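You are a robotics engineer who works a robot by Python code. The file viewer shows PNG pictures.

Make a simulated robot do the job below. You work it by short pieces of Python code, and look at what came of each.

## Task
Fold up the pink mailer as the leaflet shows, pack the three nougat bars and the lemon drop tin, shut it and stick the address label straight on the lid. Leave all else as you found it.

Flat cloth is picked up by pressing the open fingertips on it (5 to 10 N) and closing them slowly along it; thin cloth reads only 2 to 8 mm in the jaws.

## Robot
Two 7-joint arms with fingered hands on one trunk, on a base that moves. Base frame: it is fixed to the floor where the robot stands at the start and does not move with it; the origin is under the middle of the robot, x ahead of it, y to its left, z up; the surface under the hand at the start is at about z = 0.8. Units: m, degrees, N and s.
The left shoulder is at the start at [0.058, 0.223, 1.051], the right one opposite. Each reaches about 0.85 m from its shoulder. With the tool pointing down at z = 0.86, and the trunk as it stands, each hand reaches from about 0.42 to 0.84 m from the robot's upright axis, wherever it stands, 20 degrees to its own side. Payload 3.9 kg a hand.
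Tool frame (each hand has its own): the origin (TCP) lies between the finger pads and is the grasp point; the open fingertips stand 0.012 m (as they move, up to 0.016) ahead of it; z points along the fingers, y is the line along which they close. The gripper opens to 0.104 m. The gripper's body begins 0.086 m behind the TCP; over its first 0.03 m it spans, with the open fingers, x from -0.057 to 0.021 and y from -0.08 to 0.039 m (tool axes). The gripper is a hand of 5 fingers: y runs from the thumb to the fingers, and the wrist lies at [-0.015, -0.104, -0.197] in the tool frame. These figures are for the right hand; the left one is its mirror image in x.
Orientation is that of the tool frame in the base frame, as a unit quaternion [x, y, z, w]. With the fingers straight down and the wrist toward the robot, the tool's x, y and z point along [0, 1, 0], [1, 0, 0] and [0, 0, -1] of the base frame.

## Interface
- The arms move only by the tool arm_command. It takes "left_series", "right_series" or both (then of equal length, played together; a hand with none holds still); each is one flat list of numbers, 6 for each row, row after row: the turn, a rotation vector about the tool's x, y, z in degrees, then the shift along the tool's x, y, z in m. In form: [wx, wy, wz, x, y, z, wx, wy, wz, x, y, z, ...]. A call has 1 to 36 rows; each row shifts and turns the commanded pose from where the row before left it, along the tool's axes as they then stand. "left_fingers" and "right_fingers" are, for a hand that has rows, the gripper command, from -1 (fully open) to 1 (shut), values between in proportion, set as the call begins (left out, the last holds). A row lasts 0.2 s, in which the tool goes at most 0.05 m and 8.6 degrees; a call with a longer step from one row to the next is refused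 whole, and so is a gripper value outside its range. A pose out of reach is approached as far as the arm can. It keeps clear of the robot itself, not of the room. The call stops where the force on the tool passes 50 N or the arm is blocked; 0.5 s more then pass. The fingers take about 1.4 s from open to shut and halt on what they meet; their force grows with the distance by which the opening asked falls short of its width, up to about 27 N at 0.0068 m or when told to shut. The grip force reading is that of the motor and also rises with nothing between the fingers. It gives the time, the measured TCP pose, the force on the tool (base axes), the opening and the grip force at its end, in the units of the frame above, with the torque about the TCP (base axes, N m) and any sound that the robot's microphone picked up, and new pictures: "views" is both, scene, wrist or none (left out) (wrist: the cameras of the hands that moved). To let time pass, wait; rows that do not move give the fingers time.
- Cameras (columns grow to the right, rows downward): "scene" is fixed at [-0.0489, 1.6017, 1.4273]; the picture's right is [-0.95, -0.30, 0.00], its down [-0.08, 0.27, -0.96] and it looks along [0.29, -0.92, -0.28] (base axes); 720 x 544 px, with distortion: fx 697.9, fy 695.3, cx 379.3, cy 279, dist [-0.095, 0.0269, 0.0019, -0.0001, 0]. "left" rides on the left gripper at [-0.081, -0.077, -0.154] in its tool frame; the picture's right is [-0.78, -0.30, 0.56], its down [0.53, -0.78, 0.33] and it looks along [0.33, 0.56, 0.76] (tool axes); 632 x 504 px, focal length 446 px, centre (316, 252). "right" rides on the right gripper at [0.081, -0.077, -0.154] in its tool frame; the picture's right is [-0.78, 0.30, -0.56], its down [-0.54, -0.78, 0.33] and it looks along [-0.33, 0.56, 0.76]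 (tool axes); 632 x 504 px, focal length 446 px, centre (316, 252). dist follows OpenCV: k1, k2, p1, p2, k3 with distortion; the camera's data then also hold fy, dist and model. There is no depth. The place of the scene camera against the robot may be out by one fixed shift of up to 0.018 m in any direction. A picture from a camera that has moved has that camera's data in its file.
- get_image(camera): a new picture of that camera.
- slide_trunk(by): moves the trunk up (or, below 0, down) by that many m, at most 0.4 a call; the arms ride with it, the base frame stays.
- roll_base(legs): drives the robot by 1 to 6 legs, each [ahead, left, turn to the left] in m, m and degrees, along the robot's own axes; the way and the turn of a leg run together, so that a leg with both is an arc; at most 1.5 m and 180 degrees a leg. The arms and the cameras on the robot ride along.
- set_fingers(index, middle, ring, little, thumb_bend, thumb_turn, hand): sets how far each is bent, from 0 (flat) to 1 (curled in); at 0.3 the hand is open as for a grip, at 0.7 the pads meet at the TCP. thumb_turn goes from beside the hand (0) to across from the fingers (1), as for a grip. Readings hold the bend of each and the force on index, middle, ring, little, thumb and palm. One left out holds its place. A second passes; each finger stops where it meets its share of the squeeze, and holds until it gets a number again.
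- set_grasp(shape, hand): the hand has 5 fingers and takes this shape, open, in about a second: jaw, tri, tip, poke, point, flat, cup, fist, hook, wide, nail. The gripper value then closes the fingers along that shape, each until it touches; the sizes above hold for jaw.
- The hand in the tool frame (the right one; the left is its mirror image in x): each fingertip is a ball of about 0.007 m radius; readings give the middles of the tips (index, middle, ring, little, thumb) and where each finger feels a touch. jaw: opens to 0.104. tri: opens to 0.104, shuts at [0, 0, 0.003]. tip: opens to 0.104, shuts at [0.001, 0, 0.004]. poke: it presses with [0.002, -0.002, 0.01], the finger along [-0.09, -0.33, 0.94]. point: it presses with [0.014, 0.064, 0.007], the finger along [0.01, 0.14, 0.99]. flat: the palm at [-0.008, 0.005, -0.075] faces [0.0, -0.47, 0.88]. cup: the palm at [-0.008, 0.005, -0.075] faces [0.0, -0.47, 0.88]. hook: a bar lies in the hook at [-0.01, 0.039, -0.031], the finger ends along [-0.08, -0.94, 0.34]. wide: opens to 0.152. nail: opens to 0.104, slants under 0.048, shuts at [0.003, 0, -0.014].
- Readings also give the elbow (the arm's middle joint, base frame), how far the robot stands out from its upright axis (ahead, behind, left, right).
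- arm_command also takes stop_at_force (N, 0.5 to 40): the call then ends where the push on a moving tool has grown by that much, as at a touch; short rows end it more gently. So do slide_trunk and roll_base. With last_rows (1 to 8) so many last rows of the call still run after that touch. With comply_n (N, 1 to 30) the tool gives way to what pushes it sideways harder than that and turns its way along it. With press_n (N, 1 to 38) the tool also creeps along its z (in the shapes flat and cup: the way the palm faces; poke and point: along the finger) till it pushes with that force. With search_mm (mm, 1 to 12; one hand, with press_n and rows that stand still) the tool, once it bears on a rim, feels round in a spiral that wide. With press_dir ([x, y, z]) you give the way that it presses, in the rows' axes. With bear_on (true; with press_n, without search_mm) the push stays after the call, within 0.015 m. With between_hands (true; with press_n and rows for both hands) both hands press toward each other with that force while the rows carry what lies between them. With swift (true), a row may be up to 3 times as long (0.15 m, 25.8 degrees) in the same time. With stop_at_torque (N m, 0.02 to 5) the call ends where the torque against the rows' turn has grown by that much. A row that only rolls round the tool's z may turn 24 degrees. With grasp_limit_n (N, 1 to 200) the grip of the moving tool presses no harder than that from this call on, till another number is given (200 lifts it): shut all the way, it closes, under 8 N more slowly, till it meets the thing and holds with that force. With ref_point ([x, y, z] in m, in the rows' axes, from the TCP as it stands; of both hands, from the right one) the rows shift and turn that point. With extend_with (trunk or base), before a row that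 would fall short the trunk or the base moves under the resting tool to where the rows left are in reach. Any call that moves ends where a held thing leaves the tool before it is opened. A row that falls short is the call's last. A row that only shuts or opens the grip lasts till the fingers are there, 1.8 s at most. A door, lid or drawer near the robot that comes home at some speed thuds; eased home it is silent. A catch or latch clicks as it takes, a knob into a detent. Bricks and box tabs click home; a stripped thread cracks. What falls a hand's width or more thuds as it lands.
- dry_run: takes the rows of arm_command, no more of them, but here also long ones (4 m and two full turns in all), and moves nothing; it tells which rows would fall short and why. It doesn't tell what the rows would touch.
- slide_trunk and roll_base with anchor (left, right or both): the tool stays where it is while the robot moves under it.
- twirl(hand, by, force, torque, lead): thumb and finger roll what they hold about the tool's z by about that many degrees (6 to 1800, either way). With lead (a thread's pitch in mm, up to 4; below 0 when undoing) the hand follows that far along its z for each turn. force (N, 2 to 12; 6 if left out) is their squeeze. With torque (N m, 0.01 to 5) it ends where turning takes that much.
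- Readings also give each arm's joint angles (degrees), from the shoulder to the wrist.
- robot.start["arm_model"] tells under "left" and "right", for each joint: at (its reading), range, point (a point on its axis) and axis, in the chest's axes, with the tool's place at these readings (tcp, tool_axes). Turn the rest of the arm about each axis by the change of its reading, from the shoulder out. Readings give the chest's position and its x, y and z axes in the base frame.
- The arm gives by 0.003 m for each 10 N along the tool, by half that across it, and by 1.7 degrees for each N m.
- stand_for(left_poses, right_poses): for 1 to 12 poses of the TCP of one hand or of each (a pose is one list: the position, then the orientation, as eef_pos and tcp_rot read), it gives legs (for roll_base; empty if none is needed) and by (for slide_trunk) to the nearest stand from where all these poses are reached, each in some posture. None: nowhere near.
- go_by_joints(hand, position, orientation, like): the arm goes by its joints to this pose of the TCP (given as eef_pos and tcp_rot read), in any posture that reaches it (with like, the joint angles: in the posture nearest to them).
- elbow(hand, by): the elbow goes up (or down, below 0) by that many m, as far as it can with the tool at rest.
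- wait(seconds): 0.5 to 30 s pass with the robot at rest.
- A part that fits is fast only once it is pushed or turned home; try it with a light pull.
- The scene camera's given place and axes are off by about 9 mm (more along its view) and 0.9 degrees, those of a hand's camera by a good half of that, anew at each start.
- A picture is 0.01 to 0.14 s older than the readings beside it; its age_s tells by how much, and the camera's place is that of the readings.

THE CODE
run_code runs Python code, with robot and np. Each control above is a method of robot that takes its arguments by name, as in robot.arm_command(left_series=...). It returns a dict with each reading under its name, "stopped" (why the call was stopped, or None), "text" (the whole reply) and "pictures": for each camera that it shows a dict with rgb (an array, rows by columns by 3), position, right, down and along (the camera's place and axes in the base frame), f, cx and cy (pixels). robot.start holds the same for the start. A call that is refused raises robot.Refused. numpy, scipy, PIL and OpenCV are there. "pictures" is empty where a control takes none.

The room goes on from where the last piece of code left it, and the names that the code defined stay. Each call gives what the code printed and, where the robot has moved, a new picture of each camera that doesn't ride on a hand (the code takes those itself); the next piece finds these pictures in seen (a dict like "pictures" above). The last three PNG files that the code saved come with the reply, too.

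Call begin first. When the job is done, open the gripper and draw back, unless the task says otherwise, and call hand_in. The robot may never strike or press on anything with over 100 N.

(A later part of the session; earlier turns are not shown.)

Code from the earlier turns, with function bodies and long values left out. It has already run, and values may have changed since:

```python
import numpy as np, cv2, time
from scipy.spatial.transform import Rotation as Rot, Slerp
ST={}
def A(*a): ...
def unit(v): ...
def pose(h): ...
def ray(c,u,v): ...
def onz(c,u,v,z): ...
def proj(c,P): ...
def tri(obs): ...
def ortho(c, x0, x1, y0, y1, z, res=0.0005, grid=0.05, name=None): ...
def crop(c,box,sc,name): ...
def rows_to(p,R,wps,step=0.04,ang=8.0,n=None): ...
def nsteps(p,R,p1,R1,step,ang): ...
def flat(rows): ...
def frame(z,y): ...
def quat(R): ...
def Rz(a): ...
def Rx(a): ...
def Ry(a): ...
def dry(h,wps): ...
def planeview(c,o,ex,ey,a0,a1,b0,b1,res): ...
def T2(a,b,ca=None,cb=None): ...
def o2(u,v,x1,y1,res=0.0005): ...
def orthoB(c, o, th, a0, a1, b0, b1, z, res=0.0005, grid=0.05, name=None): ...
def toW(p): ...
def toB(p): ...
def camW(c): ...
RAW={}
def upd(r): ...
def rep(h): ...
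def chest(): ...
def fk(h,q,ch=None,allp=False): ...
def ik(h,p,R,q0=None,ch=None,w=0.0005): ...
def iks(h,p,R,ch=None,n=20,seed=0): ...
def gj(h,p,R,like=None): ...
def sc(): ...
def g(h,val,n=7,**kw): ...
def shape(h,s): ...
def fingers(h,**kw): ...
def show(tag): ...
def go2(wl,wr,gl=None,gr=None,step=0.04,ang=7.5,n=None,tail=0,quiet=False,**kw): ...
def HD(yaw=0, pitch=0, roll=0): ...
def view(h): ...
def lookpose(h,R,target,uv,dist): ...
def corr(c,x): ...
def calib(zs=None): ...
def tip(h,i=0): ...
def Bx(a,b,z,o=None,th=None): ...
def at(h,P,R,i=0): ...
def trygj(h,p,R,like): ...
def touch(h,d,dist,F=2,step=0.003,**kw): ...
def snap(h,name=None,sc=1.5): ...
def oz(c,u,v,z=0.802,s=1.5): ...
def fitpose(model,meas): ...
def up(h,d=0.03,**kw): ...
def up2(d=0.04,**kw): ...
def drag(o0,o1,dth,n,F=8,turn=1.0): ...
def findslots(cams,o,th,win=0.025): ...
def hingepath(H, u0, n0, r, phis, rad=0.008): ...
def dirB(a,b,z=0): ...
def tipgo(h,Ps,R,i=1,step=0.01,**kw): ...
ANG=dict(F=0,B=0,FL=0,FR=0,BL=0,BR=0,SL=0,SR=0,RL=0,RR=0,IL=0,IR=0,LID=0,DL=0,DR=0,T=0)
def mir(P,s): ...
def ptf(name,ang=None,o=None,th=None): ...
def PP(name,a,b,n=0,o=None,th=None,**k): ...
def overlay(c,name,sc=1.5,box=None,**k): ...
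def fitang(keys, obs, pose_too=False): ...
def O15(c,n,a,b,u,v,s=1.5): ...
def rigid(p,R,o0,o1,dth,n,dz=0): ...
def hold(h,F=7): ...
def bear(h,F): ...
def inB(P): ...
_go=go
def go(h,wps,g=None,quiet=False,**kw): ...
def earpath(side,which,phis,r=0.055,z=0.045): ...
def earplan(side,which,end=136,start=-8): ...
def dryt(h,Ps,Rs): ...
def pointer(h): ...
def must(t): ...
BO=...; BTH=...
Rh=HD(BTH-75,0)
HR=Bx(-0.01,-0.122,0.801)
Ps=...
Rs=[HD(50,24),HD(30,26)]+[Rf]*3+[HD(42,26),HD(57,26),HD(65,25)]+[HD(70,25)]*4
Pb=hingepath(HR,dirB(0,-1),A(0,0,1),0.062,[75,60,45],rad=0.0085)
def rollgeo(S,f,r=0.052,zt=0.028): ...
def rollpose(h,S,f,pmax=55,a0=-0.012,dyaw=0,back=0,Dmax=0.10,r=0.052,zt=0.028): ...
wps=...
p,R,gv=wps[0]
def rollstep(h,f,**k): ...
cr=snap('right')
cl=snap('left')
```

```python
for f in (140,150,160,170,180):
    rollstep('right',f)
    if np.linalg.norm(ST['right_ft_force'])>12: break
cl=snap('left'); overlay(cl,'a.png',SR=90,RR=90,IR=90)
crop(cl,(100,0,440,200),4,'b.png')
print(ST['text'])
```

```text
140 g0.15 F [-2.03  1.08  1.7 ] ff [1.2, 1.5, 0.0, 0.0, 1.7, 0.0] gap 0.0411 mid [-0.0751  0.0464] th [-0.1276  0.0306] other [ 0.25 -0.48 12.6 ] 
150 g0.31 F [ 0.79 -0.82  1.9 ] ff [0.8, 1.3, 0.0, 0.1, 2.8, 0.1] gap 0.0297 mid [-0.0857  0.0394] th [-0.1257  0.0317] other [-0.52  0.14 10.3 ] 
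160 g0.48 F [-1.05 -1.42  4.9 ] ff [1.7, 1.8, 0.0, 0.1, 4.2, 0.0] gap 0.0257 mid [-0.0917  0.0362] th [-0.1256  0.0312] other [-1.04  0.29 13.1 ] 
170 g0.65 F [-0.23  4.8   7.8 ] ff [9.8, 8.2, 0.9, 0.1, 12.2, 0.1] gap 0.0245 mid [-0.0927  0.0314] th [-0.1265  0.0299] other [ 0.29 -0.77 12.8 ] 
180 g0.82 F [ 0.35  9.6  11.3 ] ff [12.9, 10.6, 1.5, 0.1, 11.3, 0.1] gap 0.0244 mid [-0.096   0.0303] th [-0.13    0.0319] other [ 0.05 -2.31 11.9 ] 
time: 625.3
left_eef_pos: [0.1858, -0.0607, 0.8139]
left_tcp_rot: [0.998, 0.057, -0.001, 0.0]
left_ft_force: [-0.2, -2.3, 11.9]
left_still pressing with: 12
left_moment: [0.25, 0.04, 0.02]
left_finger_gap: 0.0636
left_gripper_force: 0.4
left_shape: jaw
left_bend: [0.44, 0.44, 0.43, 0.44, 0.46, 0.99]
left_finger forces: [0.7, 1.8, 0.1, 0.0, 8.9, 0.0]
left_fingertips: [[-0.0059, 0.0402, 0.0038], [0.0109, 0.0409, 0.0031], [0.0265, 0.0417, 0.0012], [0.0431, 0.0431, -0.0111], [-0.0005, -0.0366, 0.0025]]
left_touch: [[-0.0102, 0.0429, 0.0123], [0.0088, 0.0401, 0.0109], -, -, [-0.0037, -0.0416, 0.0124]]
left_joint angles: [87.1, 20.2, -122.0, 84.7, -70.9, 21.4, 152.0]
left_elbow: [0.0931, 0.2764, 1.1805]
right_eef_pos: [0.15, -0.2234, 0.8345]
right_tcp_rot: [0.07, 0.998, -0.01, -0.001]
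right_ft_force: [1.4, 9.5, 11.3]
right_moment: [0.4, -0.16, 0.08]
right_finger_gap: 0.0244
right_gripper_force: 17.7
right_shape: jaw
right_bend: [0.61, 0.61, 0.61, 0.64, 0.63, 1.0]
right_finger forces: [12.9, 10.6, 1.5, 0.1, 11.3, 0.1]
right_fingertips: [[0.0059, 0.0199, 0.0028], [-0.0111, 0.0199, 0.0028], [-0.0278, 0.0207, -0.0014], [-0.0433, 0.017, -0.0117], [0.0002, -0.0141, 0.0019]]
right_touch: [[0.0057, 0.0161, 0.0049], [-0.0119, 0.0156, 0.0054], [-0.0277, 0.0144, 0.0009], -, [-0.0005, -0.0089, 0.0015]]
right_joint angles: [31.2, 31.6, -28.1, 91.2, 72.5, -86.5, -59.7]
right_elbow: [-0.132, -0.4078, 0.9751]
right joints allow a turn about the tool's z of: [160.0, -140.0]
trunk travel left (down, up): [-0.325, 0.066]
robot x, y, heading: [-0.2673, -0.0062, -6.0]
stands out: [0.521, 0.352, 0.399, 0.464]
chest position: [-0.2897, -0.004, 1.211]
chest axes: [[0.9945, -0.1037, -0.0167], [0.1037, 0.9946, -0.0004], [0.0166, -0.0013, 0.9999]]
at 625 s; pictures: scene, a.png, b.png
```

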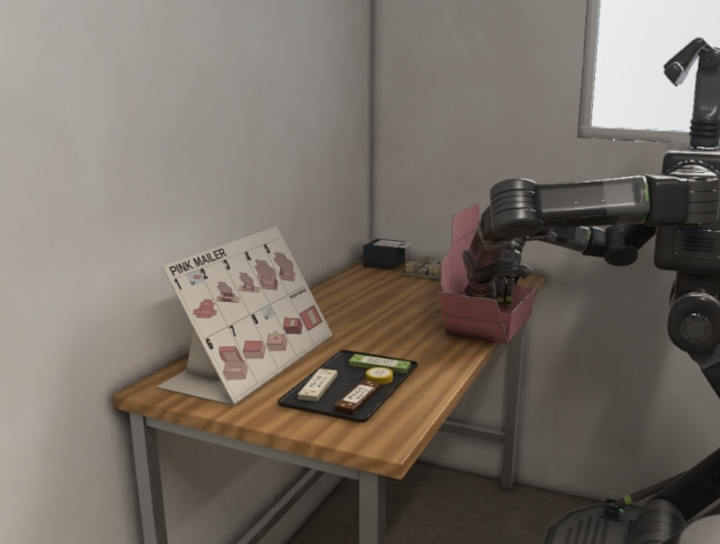

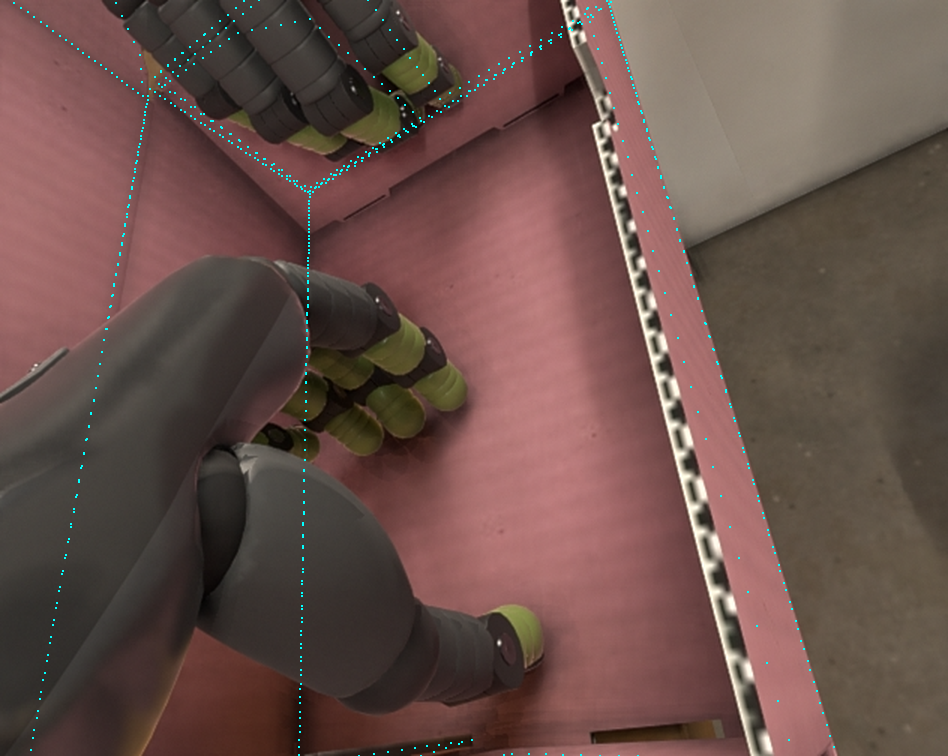

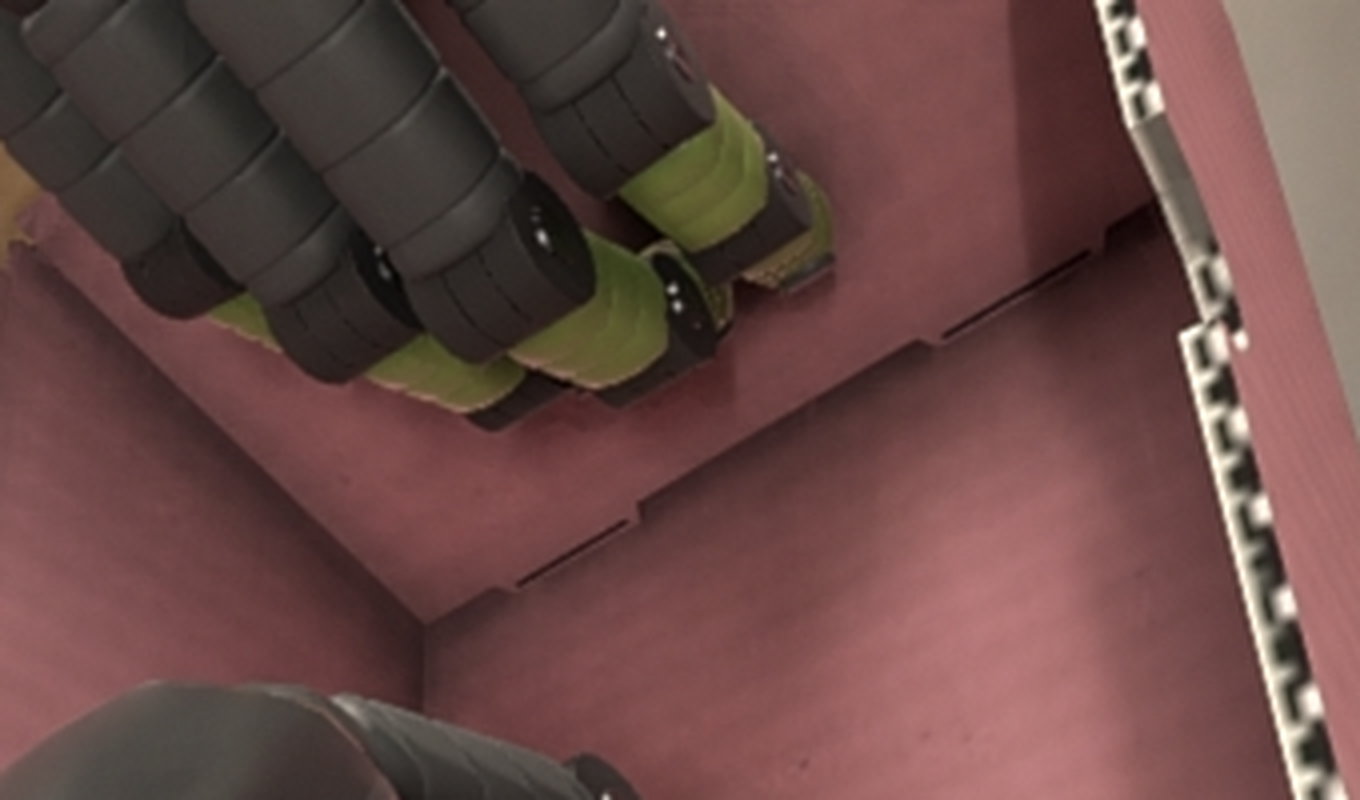

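```python
def nudge(h,d,g_=None,n=2,tail=2,**kw):
    p,R=pose(h); row=[0,0,0]+list(R.T@np.array(d)/n)
    a={h+'_series':flat([row]*n+[[0]*6]*tail)}
    if g_ is not None: a[h+'_fingers']=float(g_)
    r=upd(robot.arm_command(**a,**kw))
    print('F',ST[h+'_ft_force'],'ff',ST[h+'_finger forces'],'gap',ST[h+'_finger_gap'],'mid',inB(tip(h,1))[1:],'th',inB(tip(h,4))[1:],r['stopped'] or '')
    for ln in r['text'].split('\n'):
        if any(w in ln.lower() for w in('sound','click','thud','crack','short','heard')): print('   >>',ln)
    return r
for i in range(4):
    nudge('right',dirB(0,0.001,0.002))
    if ST['right_finger_gap']<0.014 or ST['right_ft_force'][2]<-2.5: break
cl=snap('left'); crop(cl,(100,0,440,200),4,'b.png')
```

```text
F [-0.14  7.63  9.1 ] ff [11.9, 9.1, 1.7, 0.0, 11.1, 0.0] gap 0.0229 mid [-0.0956  0.0305] th [-0.1306  0.0315] 
F [0.64 7.01 5.  ] ff [10.8, 8.3, 1.4, 0.0, 10.9, 0.0] gap 0.0224 mid [-0.0951  0.0308] th [-0.1301  0.0319] 
F [-0.83  6.65  3.3 ] ff [10.4, 8.0, 1.2, 0.0, 10.9, 0.0] gap 0.0221 mid [-0.096   0.0307] th [-0.13    0.0321] 
F [ 0.61  5.4  -0.2 ] ff [9.9, 7.6, 1.5, 0.0, 12.0, 0.0] gap 0.022 mid [-0.0959  0.0309] th [-0.1299  0.0323]
at 629 s; pictures: scene, b.png
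```

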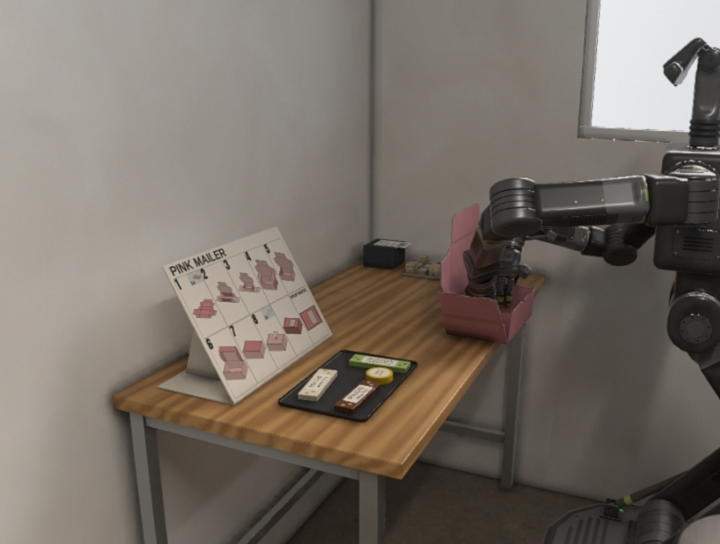

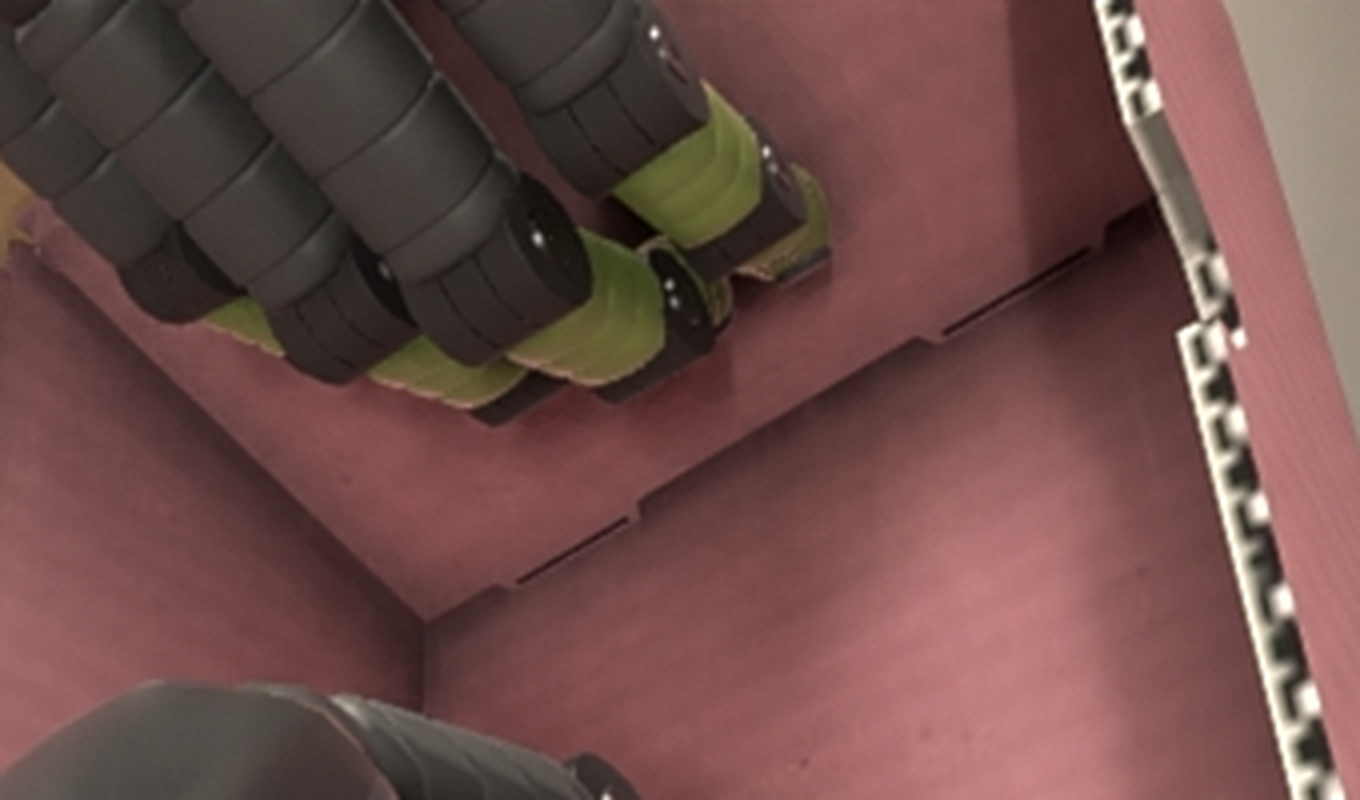

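```python
for u,v in [(515,588),(637,520),(935,345),(1103,248),(427,622),(640,502),(920,340)]: print(inB(onz(cl,100+u/4-.4,v/4-.4,0.802)))
def turn(h,axis,deg,about,n=2,tail=2,d=(0,0,0),g_=None,**kw):
    p,R=pose(h); Q=Rot.from_rotvec(unit(axis)*np.radians(deg)).as_matrix(); p1=about+Q@(p-about)+np.array(d)
    r=_go(h,(p1,Q@R),n=[n],tail=tail,quiet=True,g=g_,**kw)
    print('F',ST[h+'_ft_force'],'ff',ST[h+'_finger forces'],'gap',ST[h+'_finger_gap'],'mid',inB(tip(h,1))[1:],'th',inB(tip(h,4))[1:],r['stopped'] or '')
    for ln in r['text'].split('\n'):
        if any(w in ln.lower() for w in('sound','click','thud','crack','short','heard')): print('   >>',ln)
for i in range(3):
    turn('right',dirB(1,0),4,tip('right',4),d=dirB(0,0,0.001))
    if ST['right_finger_gap']<0.014: break
cl=snap('left'); crop(cl,(100,0,440,200),4,'b.png'); cr=snap('right','a.png')
```

```text
[ 0.0554 -0.0934  0.001 ]
[ 0.0297 -0.0929  0.001 ]
[-0.0252 -0.0933  0.001 ]
[-0.052  -0.0932  0.001 ]
[ 0.0754 -0.0971  0.001 ]
[ 0.029  -0.0962  0.001 ]
[-0.023  -0.0958  0.001 ]
F [ 0.55  5.09 -0.7 ] ff [7.4, 6.0, 1.5, 0.0, 10.6, 0.0] gap 0.0218 mid [-0.0964  0.0315] th [-0.1296  0.0317] 
F [0.94 3.32 0.2 ] ff [7.1, 5.0, 1.2, 1.1, 11.6, 0.1] gap 0.0202 mid [-0.0983  0.0334] th [-0.1298  0.0332] 
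F [ 1.52  3.59 -0.5 ] ff [7.0, 3.9, 0.8, 2.0, 11.6, 0.0] gap 0.0198 mid [-0.0992  0.0359] th [-0.1298  0.0341]
at 632 s; pictures: scene, b.png, a.png
```

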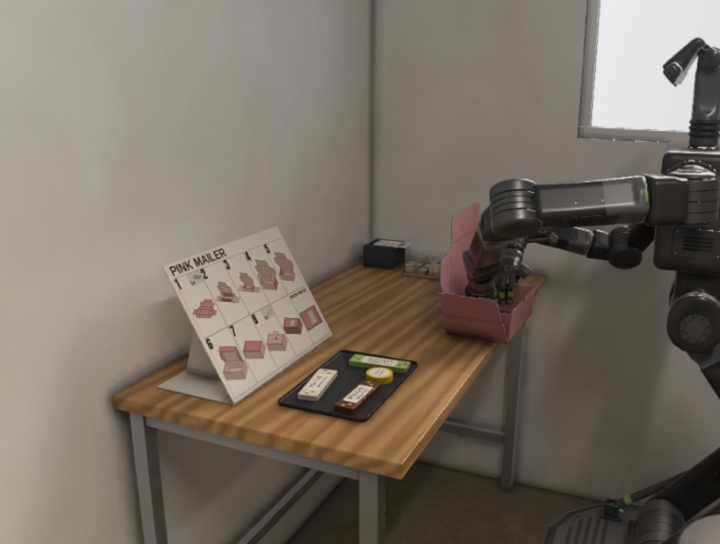

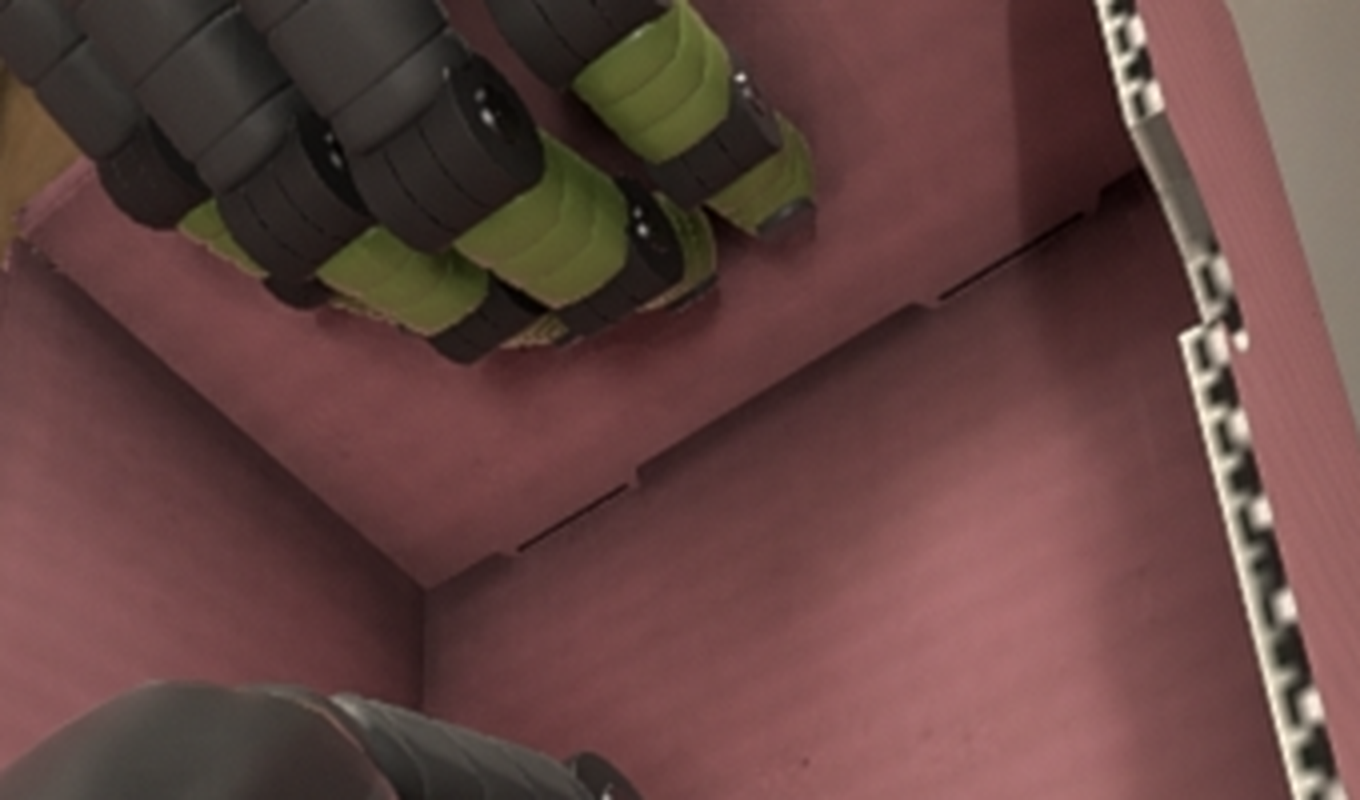

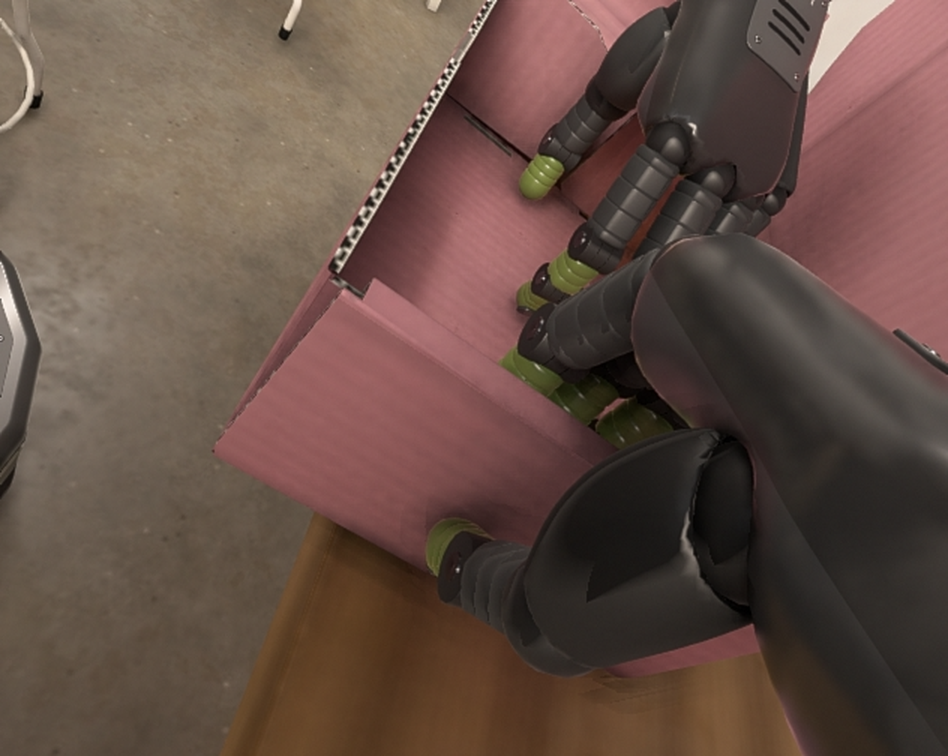

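```python
nudge('right',(0,0,0),g_=1.0,n=3,tail=4,grasp_limit_n=26)
cl=snap('left'); crop(cl,(100,0,440,200),4,'b.png'); print(ST['right_gripper_force'])
```

```text
F [-1.14 -2.44 -0.4 ] ff [9.3, 4.2, 0.1, 1.2, 17.9, 0.0] gap 0.0118 mid [-0.1085  0.0382] th [-0.1286  0.035 ] 
26.2
at 634 s; pictures: scene, b.png
```

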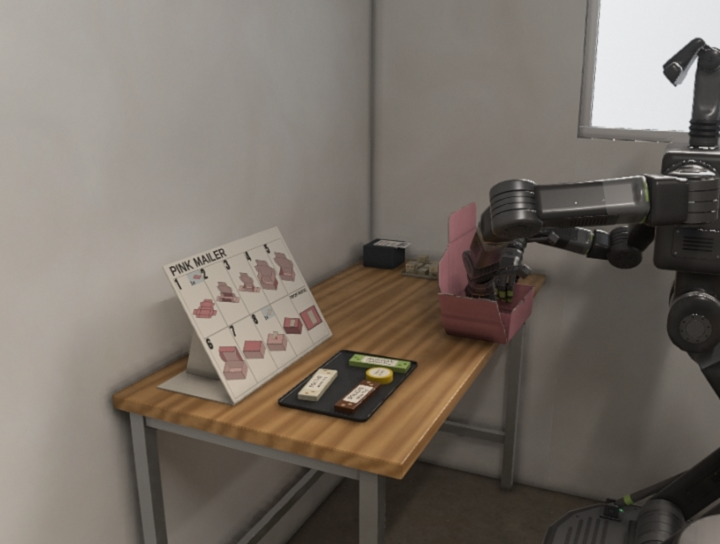

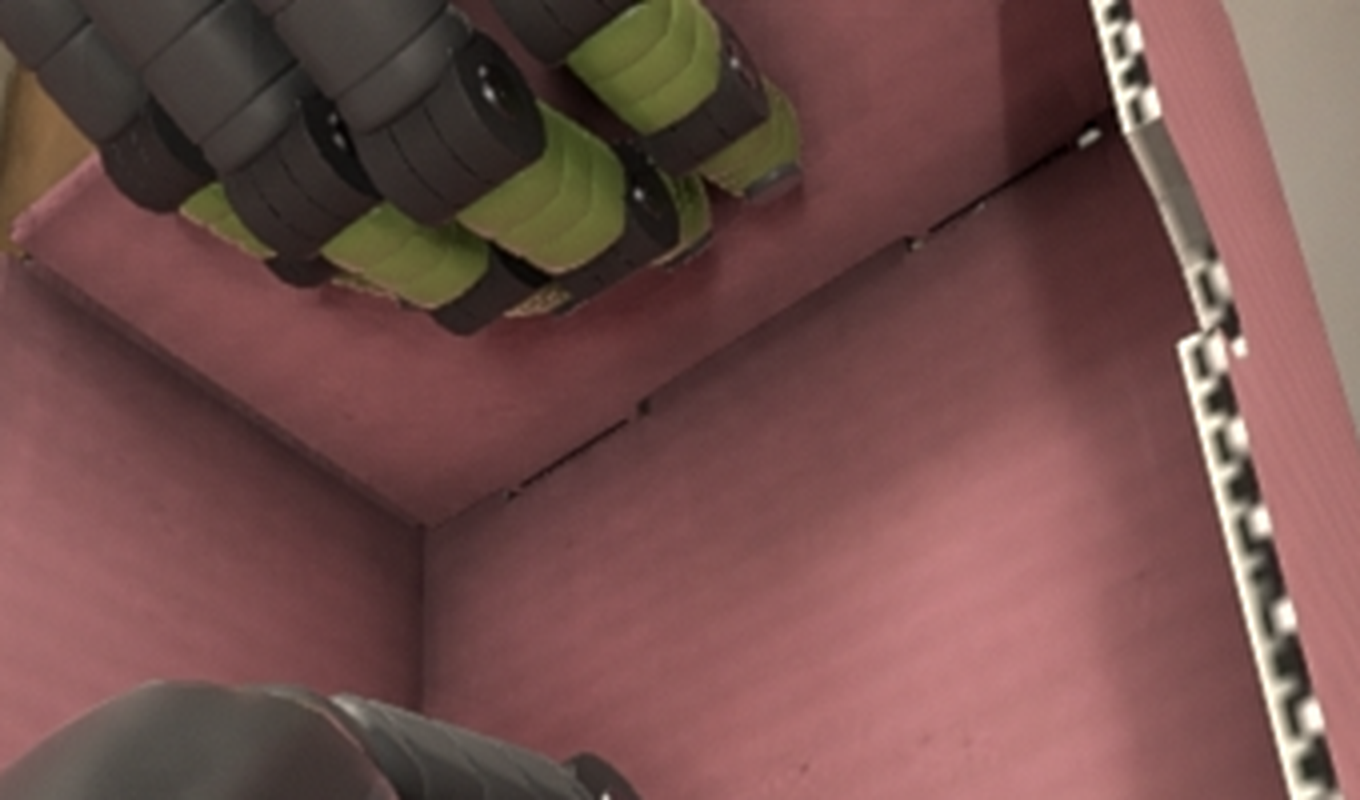

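```python
print(ST['text']); print([k for k in RAW if k not in robot.start])
nudge('right',dirB(0,-0.001,-0.003))
turn('right',dirB(1,0),-6,tip('right',4))
cl=snap('left'); crop(cl,(180,20,420,160),6,'b.png')
```

```text
time: 633.7
left_eef_pos: [0.186, -0.0615, 0.8158]
left_tcp_rot: [0.998, 0.056, -0.002, 0.007]
left_ft_force: [0.1, 1.7, 11.4]
left_mean force: [-0.61, 0.41, 12.4]
left_still pressing with: 12
left_moment: [-0.38, -0.01, 0.02]
left_finger_gap: 0.065
left_gripper_force: 0.0
left_shape: jaw
left_bend: [0.45, 0.45, 0.43, 0.44, 0.45, 0.99]
left_finger forces: [7.5, 2.3, 0.1, 0.1, 1.2, 0.0]
left_fingertips: [[-0.0061, 0.0395, 0.0039], [0.0118, 0.0404, 0.0029], [0.0265, 0.0417, 0.0012], [0.0431, 0.0431, -0.0111], [0.0005, -0.0397, 0.0032]]
left_touch: [[-0.01, 0.0422, 0.0103], [0.0083, 0.0384, 0.0106], -, -, [-0.0041, -0.0446, 0.0123]]
left_joint angles: [86.9, 21.1, -121.5, 85.4, -70.9, 20.7, 151.4]
left_elbow: [0.0919, 0.2831, 1.1794]
right_eef_pos: [0.1506, -0.2274, 0.8398]
right_tcp_rot: [0.072, 0.994, 0.08, 0.001]
right_ft_force: [-1.4, -2.3, -0.4]
right_mean force: [-0.36, -0.74, 0.12]
right_moment: [-0.09, 0.04, 0.08]
right_finger_gap: 0.0118
right_gripper_force: 26.2
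right_shape: jaw
right_bend: [0.7, 0.69, 0.67, 0.67, 0.67, 1.0]
right_finger forces: [9.3, 4.2, 0.1, 1.2, 17.9, 0.0]
right_fingertips: [[0.0058, 0.0104, 0.0022], [-0.0109, 0.011, 0.0023], [-0.0271, 0.0129, -0.0021], [-0.0427, 0.0131, -0.0113], [-0.0001, -0.0094, 0.0023]]
right_touch: [[0.006, 0.0061, 0.0009], [-0.0104, 0.0058, 0.0022], -, [-0.0415, 0.008, -0.0134], [-0.0002, -0.0042, 0.0026]]
right_joint angles: [27.9, 32.1, -22.2, 88.2, 81.6, -84.9, -66.5]
right_elbow: [-0.1468, -0.4079, 0.9679]
right joints allow a turn about the tool's z of: [160.0, -130.0]
trunk travel left (down, up): [-0.325, 0.066]
robot x, y, heading: [-0.2673, -0.0062, -6.0]
stands out: [0.521, 0.351, 0.402, 0.467]
chest position: [-0.2897, -0.0065, 1.2107]
chest axes: [[0.9945, -0.1037, -0.018], [0.1037, 0.9946, 0.0012], [0.0178, -0.003, 0.9998]]
['left_mean force', 'right_mean force', "left joints allow a turn about the tool's z of", "right joints allow a turn about the tool's z of", 'left hand out of reach, approached as far as the arm can', 'left_touch', 'stopped in row 9 (left hand)', 'right_touch', 'stopped in row 9 (right hand)', 'stopped in row 7 (left hand)', 'stopped in row 8 (right hand)', 'stopped in row 5 (left hand)', 'stopped in row 5 (right hand)', 'stopped in row 6 (left hand)', 'left_still pressing with', 'stopped in row 10 (left hand)', 'stopped in row 3 (left hand)', 'right hand out of reach, approached as far as the arm can', 'stopped in row 6 (right hand)', 'right_still pressing with', 'stopped in row 22 (left hand)', 'stopped in row 3 (right hand)']
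F [-0.84 -1.5  -0.5 ] ff [9.8, 5.1, 1.1, 2.3, 19.9, 0.0] gap 0.009 mid [-0.11    0.0354] th [-0.1292  0.0329] 
F [-0.3  -2.75 -0.4 ] ff [9.5, 5.1, 0.9, 0.9, 18.5, 0.0] gap 0.0085 mid [-0.1084  0.034 ] th [-0.1277  0.0335]
at 636 s; pictures: scene, b.png
```

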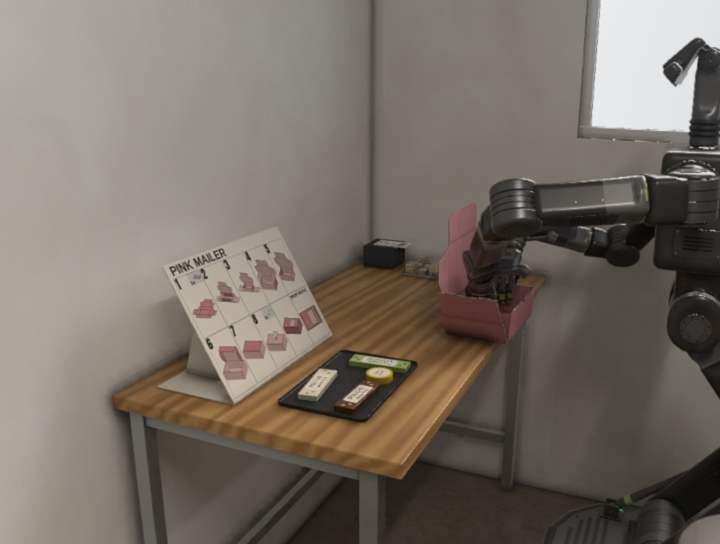

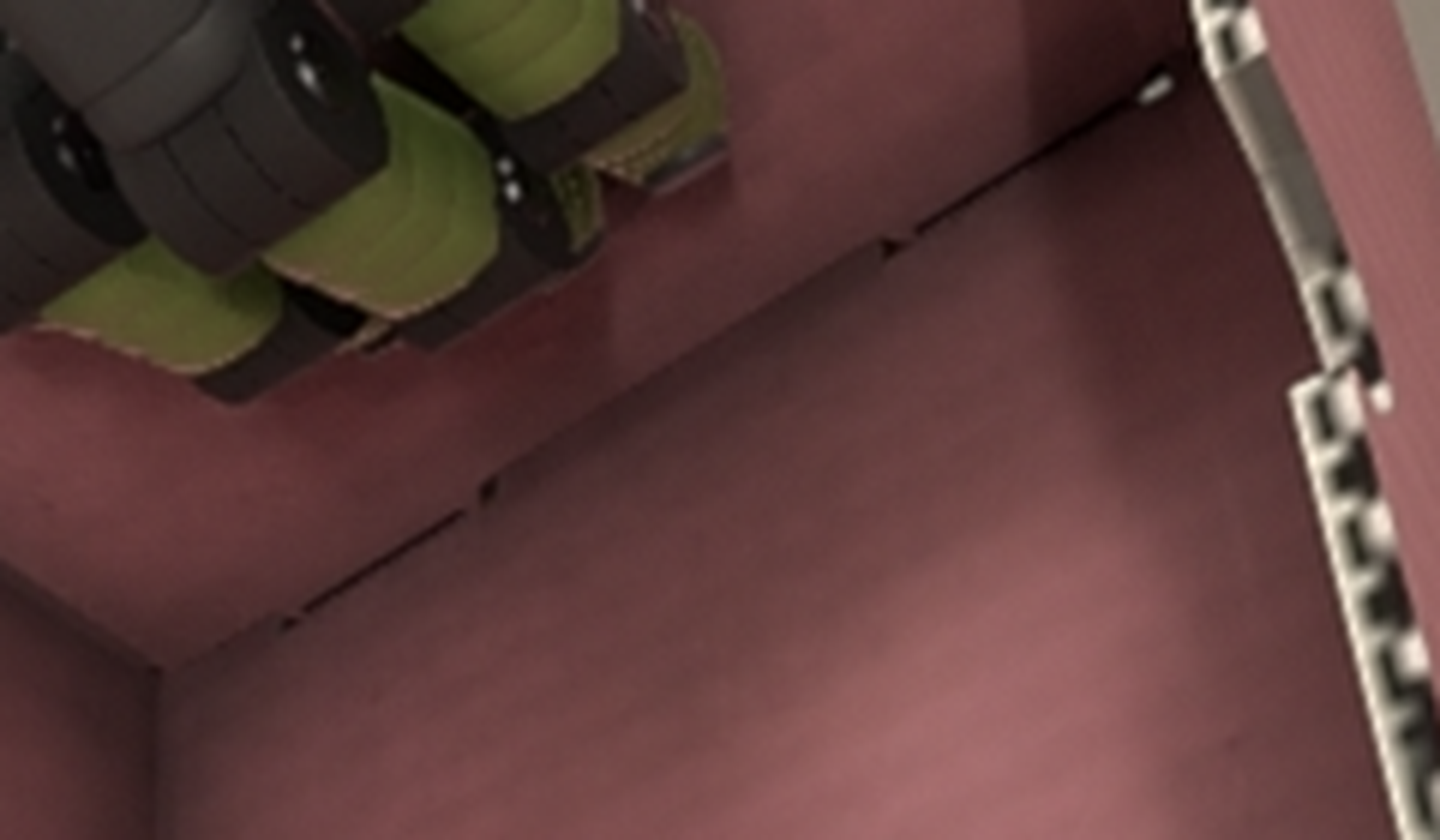

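```python
nudge('right',(0,0,0),g_=0.55,n=2,tail=3)
cl=snap('left'); crop(cl,(100,0,440,200),4,'a.png')
nudge('right',(0,0,0),g_=0.1,n=2,tail=3)
cl=snap('left'); crop(cl,(100,0,440,200),4,'b.png'); cr=snap('right','c.png')
```

```text
F [0.7  0.08 0.  ] ff [0.1, 0.1, 0.0, 0.0, 0.0, 0.0] gap 0.0247 mid [-0.1005  0.0346] th [-0.1389  0.0321] 
   >> heard: click, click
F [0.63 0.67 0.5 ] ff [0.1, 0.1, 0.0, 0.1, 0.0, 0.0] gap 0.0471 mid [-0.0894  0.0352] th [-0.1504  0.0321]
at 639 s; pictures: scene, a.png, b.png, c.png
```

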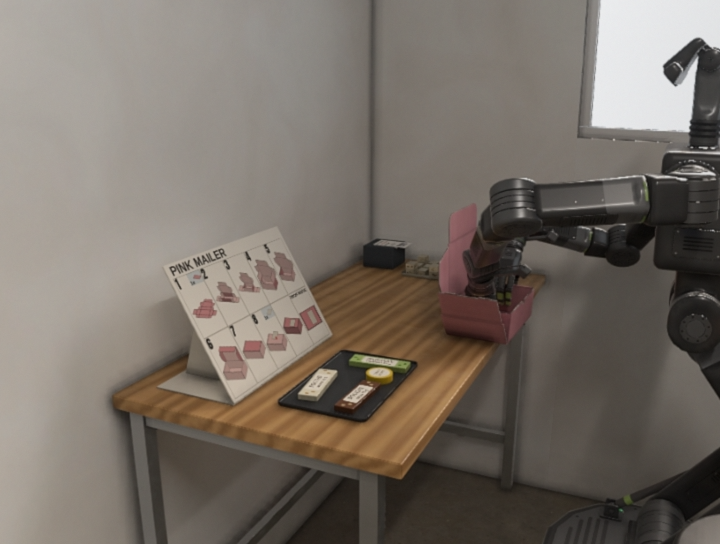

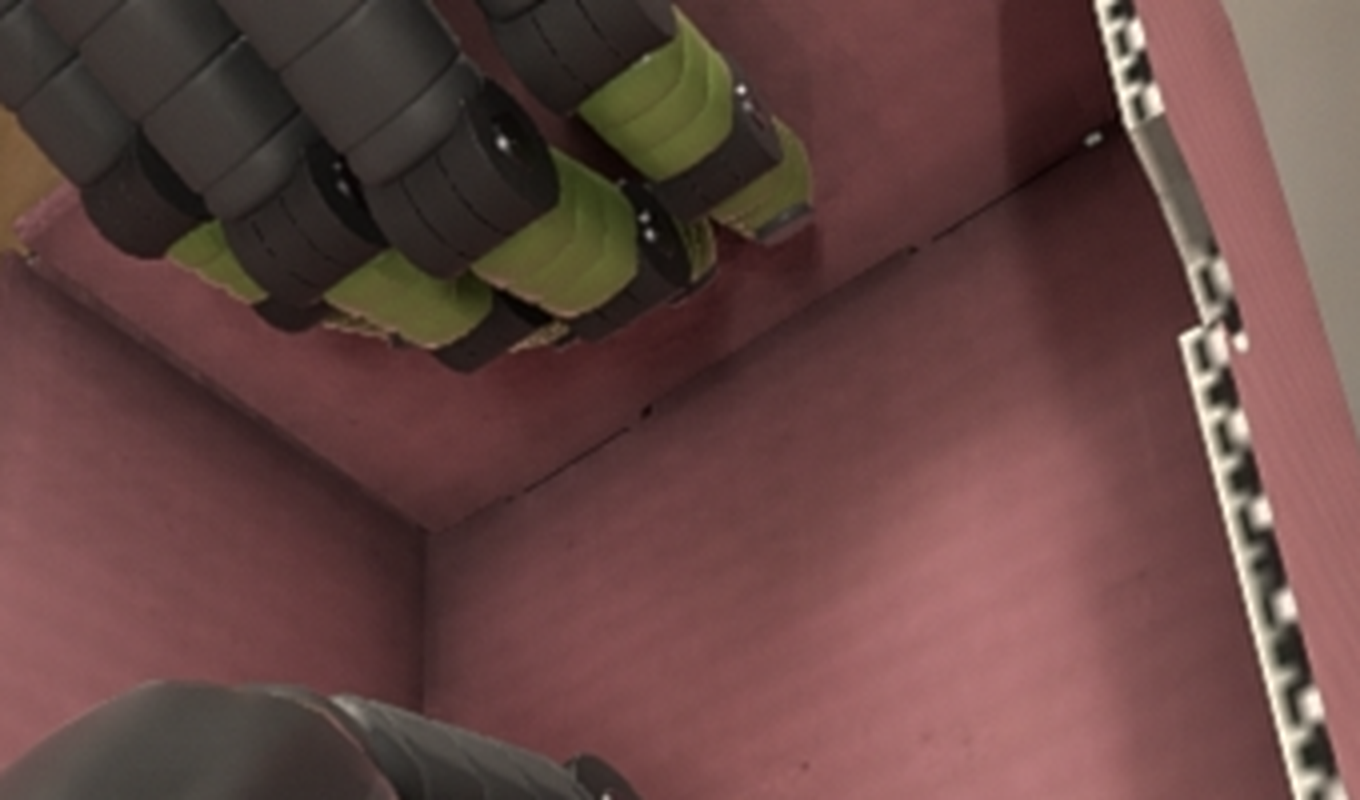

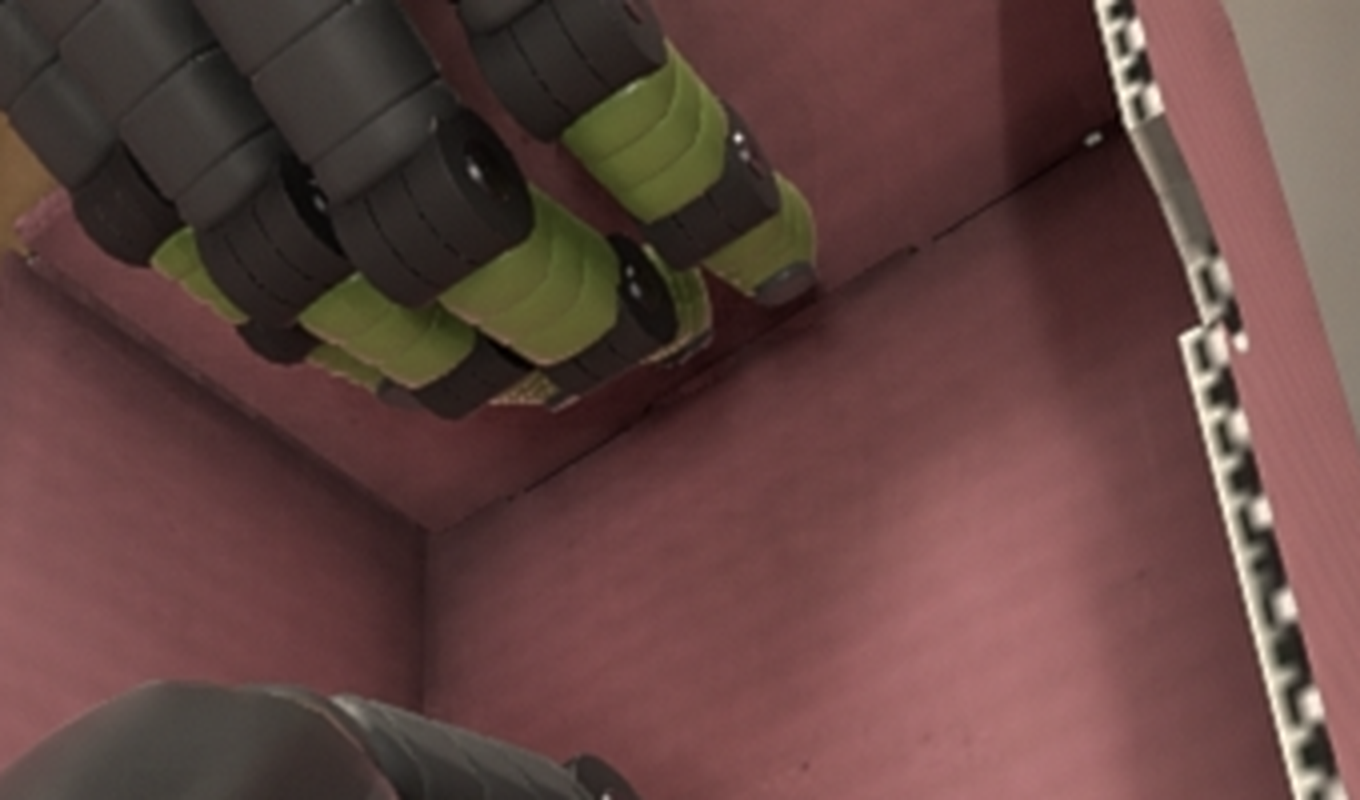

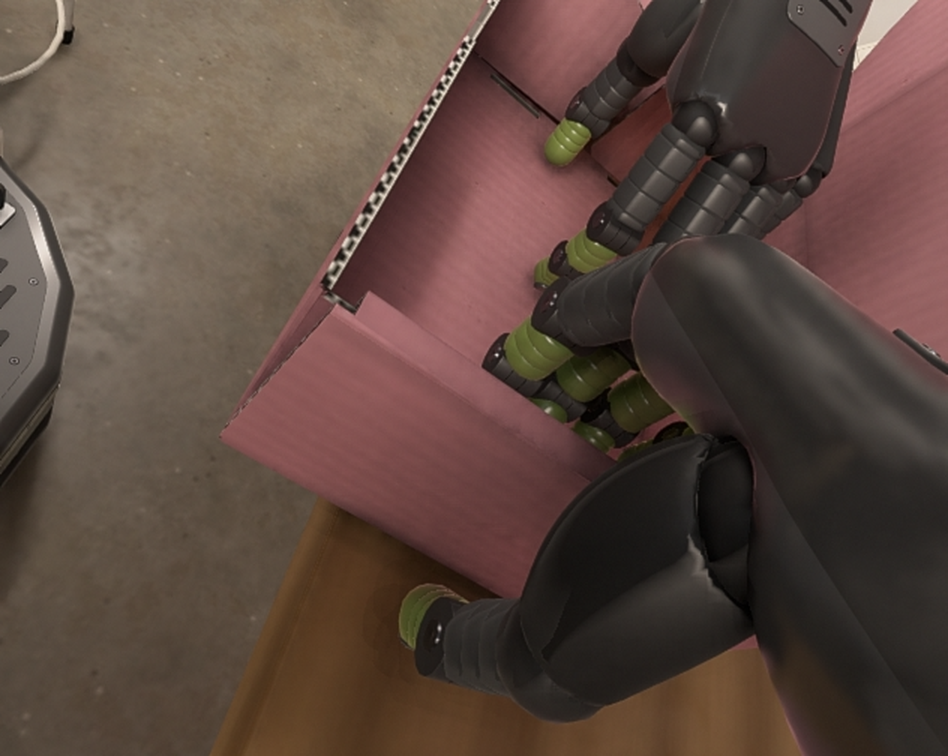

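```python
import inspect
rep('right'); rep('left')
print(ANG, BO, BTH)
```

```text
right p [ 0.0249 -0.2252  0.8375] z [-0.    0.06 -1.  ] y [0.04 1.   0.06] F [0.63 0.67 0.5 ] gap 0.0471 ff [0.1, 0.1, 0.0, 0.1, 0.0, 0.0] elb [-0.24 -0.44  0.97] stop: None
left p [ 0.0419 -0.0569  0.8152] z [ 0.  0. -1.] y [ 0.22 -0.98  0.  ] F [-0.2  -1.83  9.9 ] gap 0.0651 ff [1.8, 2.0, 0.1, 0.1, 7.2, 0.1] elb [-0.09  0.27  1.18] stop: None
{'F': 85, 'B': 86, 'FL': 95, 'FR': 94, 'BL': 98, 'BR': np.float64(95.44638493714008), 'SL': 57, 'SR': 57, 'RL': 0, 'RR': 0, 'IL': 0, 'IR': 0, 'LID': 5, 'DL': 0, 'DR': 0, 'T': 0} [ 0.0395 -0.1068] -1.9303129912373878
at 639 s; pictures: none, as the robot has not moved
```

```python
ANG.update(SR=90,RR=90,IR=90)
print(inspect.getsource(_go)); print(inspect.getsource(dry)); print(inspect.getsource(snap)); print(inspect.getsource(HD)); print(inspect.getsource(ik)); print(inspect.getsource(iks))
up('right',0.09,step=0.01)
c=snap('right','r.png')
```

```text
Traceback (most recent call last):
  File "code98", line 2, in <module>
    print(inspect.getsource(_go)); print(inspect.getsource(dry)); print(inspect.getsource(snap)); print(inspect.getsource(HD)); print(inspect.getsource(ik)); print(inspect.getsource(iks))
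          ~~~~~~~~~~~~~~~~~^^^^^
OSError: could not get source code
at 639 s; pictures: none, as the robot has not moved
```

```python
up('right',0.09,step=0.01)
c=snap('right','r.png')
```

```text
## go (h, wps, g=None, step=0.04, ang=7.5, quiet=False, n=None, tail=0, **kw)
## dry (h, wps)
## ortho (c, x0, x1, y0, y1, z, res=0.0005, grid=0.05, name=None)
## tri (obs)
## onz (c, u, v, z)
## crop (c, box, sc, name)
right p [ 0.0248 -0.2259  0.9283] z [-0.    0.06 -1.  ] y [0.04 1.   0.06] F [ 0.04 -0.4   0.1 ] gap 0.0471 ff [0.1, 0.1, 0.0, 0.0, 0.0, 0.0] elb [-0.22 -0.45  1.  ] stop: None
at 642 s; pictures: scene, r.png
```

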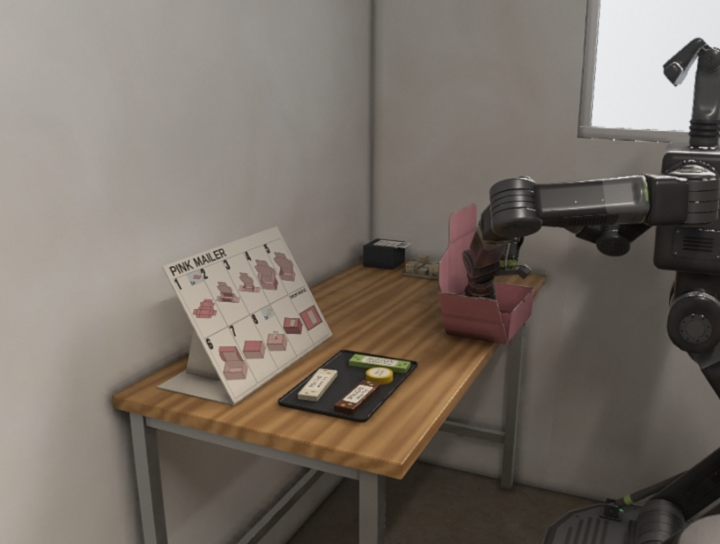

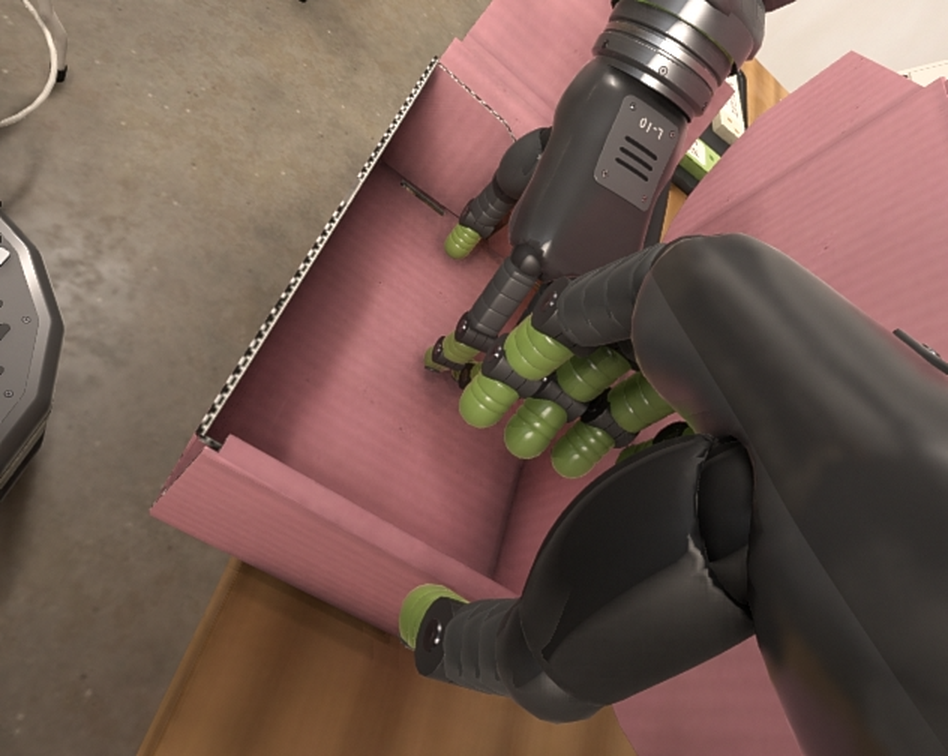

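```python
p,R=pose('right')
w=[(p+A(0.0,-0.08,0.03),R)]
must(dry('right',w)); go('right',w,step=0.02)
p,R=pose('left')
w=[(p+A(0,0,0.03),R),(p+A(0,0.0,0.13),R)]
print(dry('left',w))
print(ST['left_joint angles'],ST['right_joint angles'])
```

```text
right p [ 0.0249 -0.3038  0.9579] z [-0.    0.06 -1.  ] y [0.04 1.   0.06] F [ 0.42 -1.06 -0.5 ] gap 0.0471 ff [0.1, 0.0, 0.0, 0.0, 0.0, 0.1] elb [-0.23 -0.49  1.03] stop: None
every row is in reach
left fingertips at the last pose, as now bent (base frame): [[0.185, -0.1, 0.934], [0.202, -0.098, 0.935], [0.218, -0.098, 0.937], [0.234, -0.097, 0.95], [0.182, -0.02, 0.935]]
[87.2, 20.4, -122.1, 85.1, -71.1, 21.1, 152.1] [37.8, 41.9, -17.3, 93.8, 88.7, -98.8, -57.9]
at 644 s; pictures: scene
```

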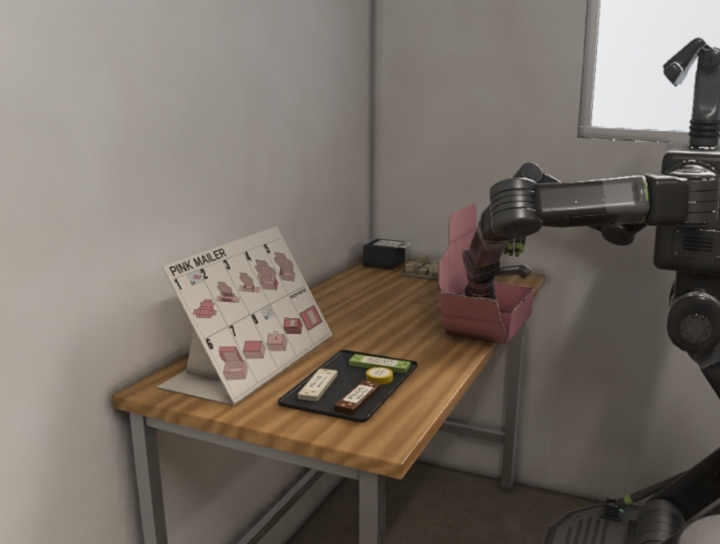

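```python
go('left',w,step=0.015)
c=snap('left'); overlay(c,'l.png')
print(findslots([c],BO,BTH))
c2=snap('right'); overlay(c2,'r.png')
```

```text
left p [ 0.0432 -0.0553  0.9387] z [-0. -0. -1.] y [ 0.22 -0.98 -0.  ] F [-0.51  0.04 -0.4 ] gap 0.0688 ff [0.0, 0.0, 0.1, 0.0, 0.0, 0.0] elb [-0.1   0.3   1.26] stop: None
0 slots
None
at 646 s; pictures: scene, l.png, r.png
```

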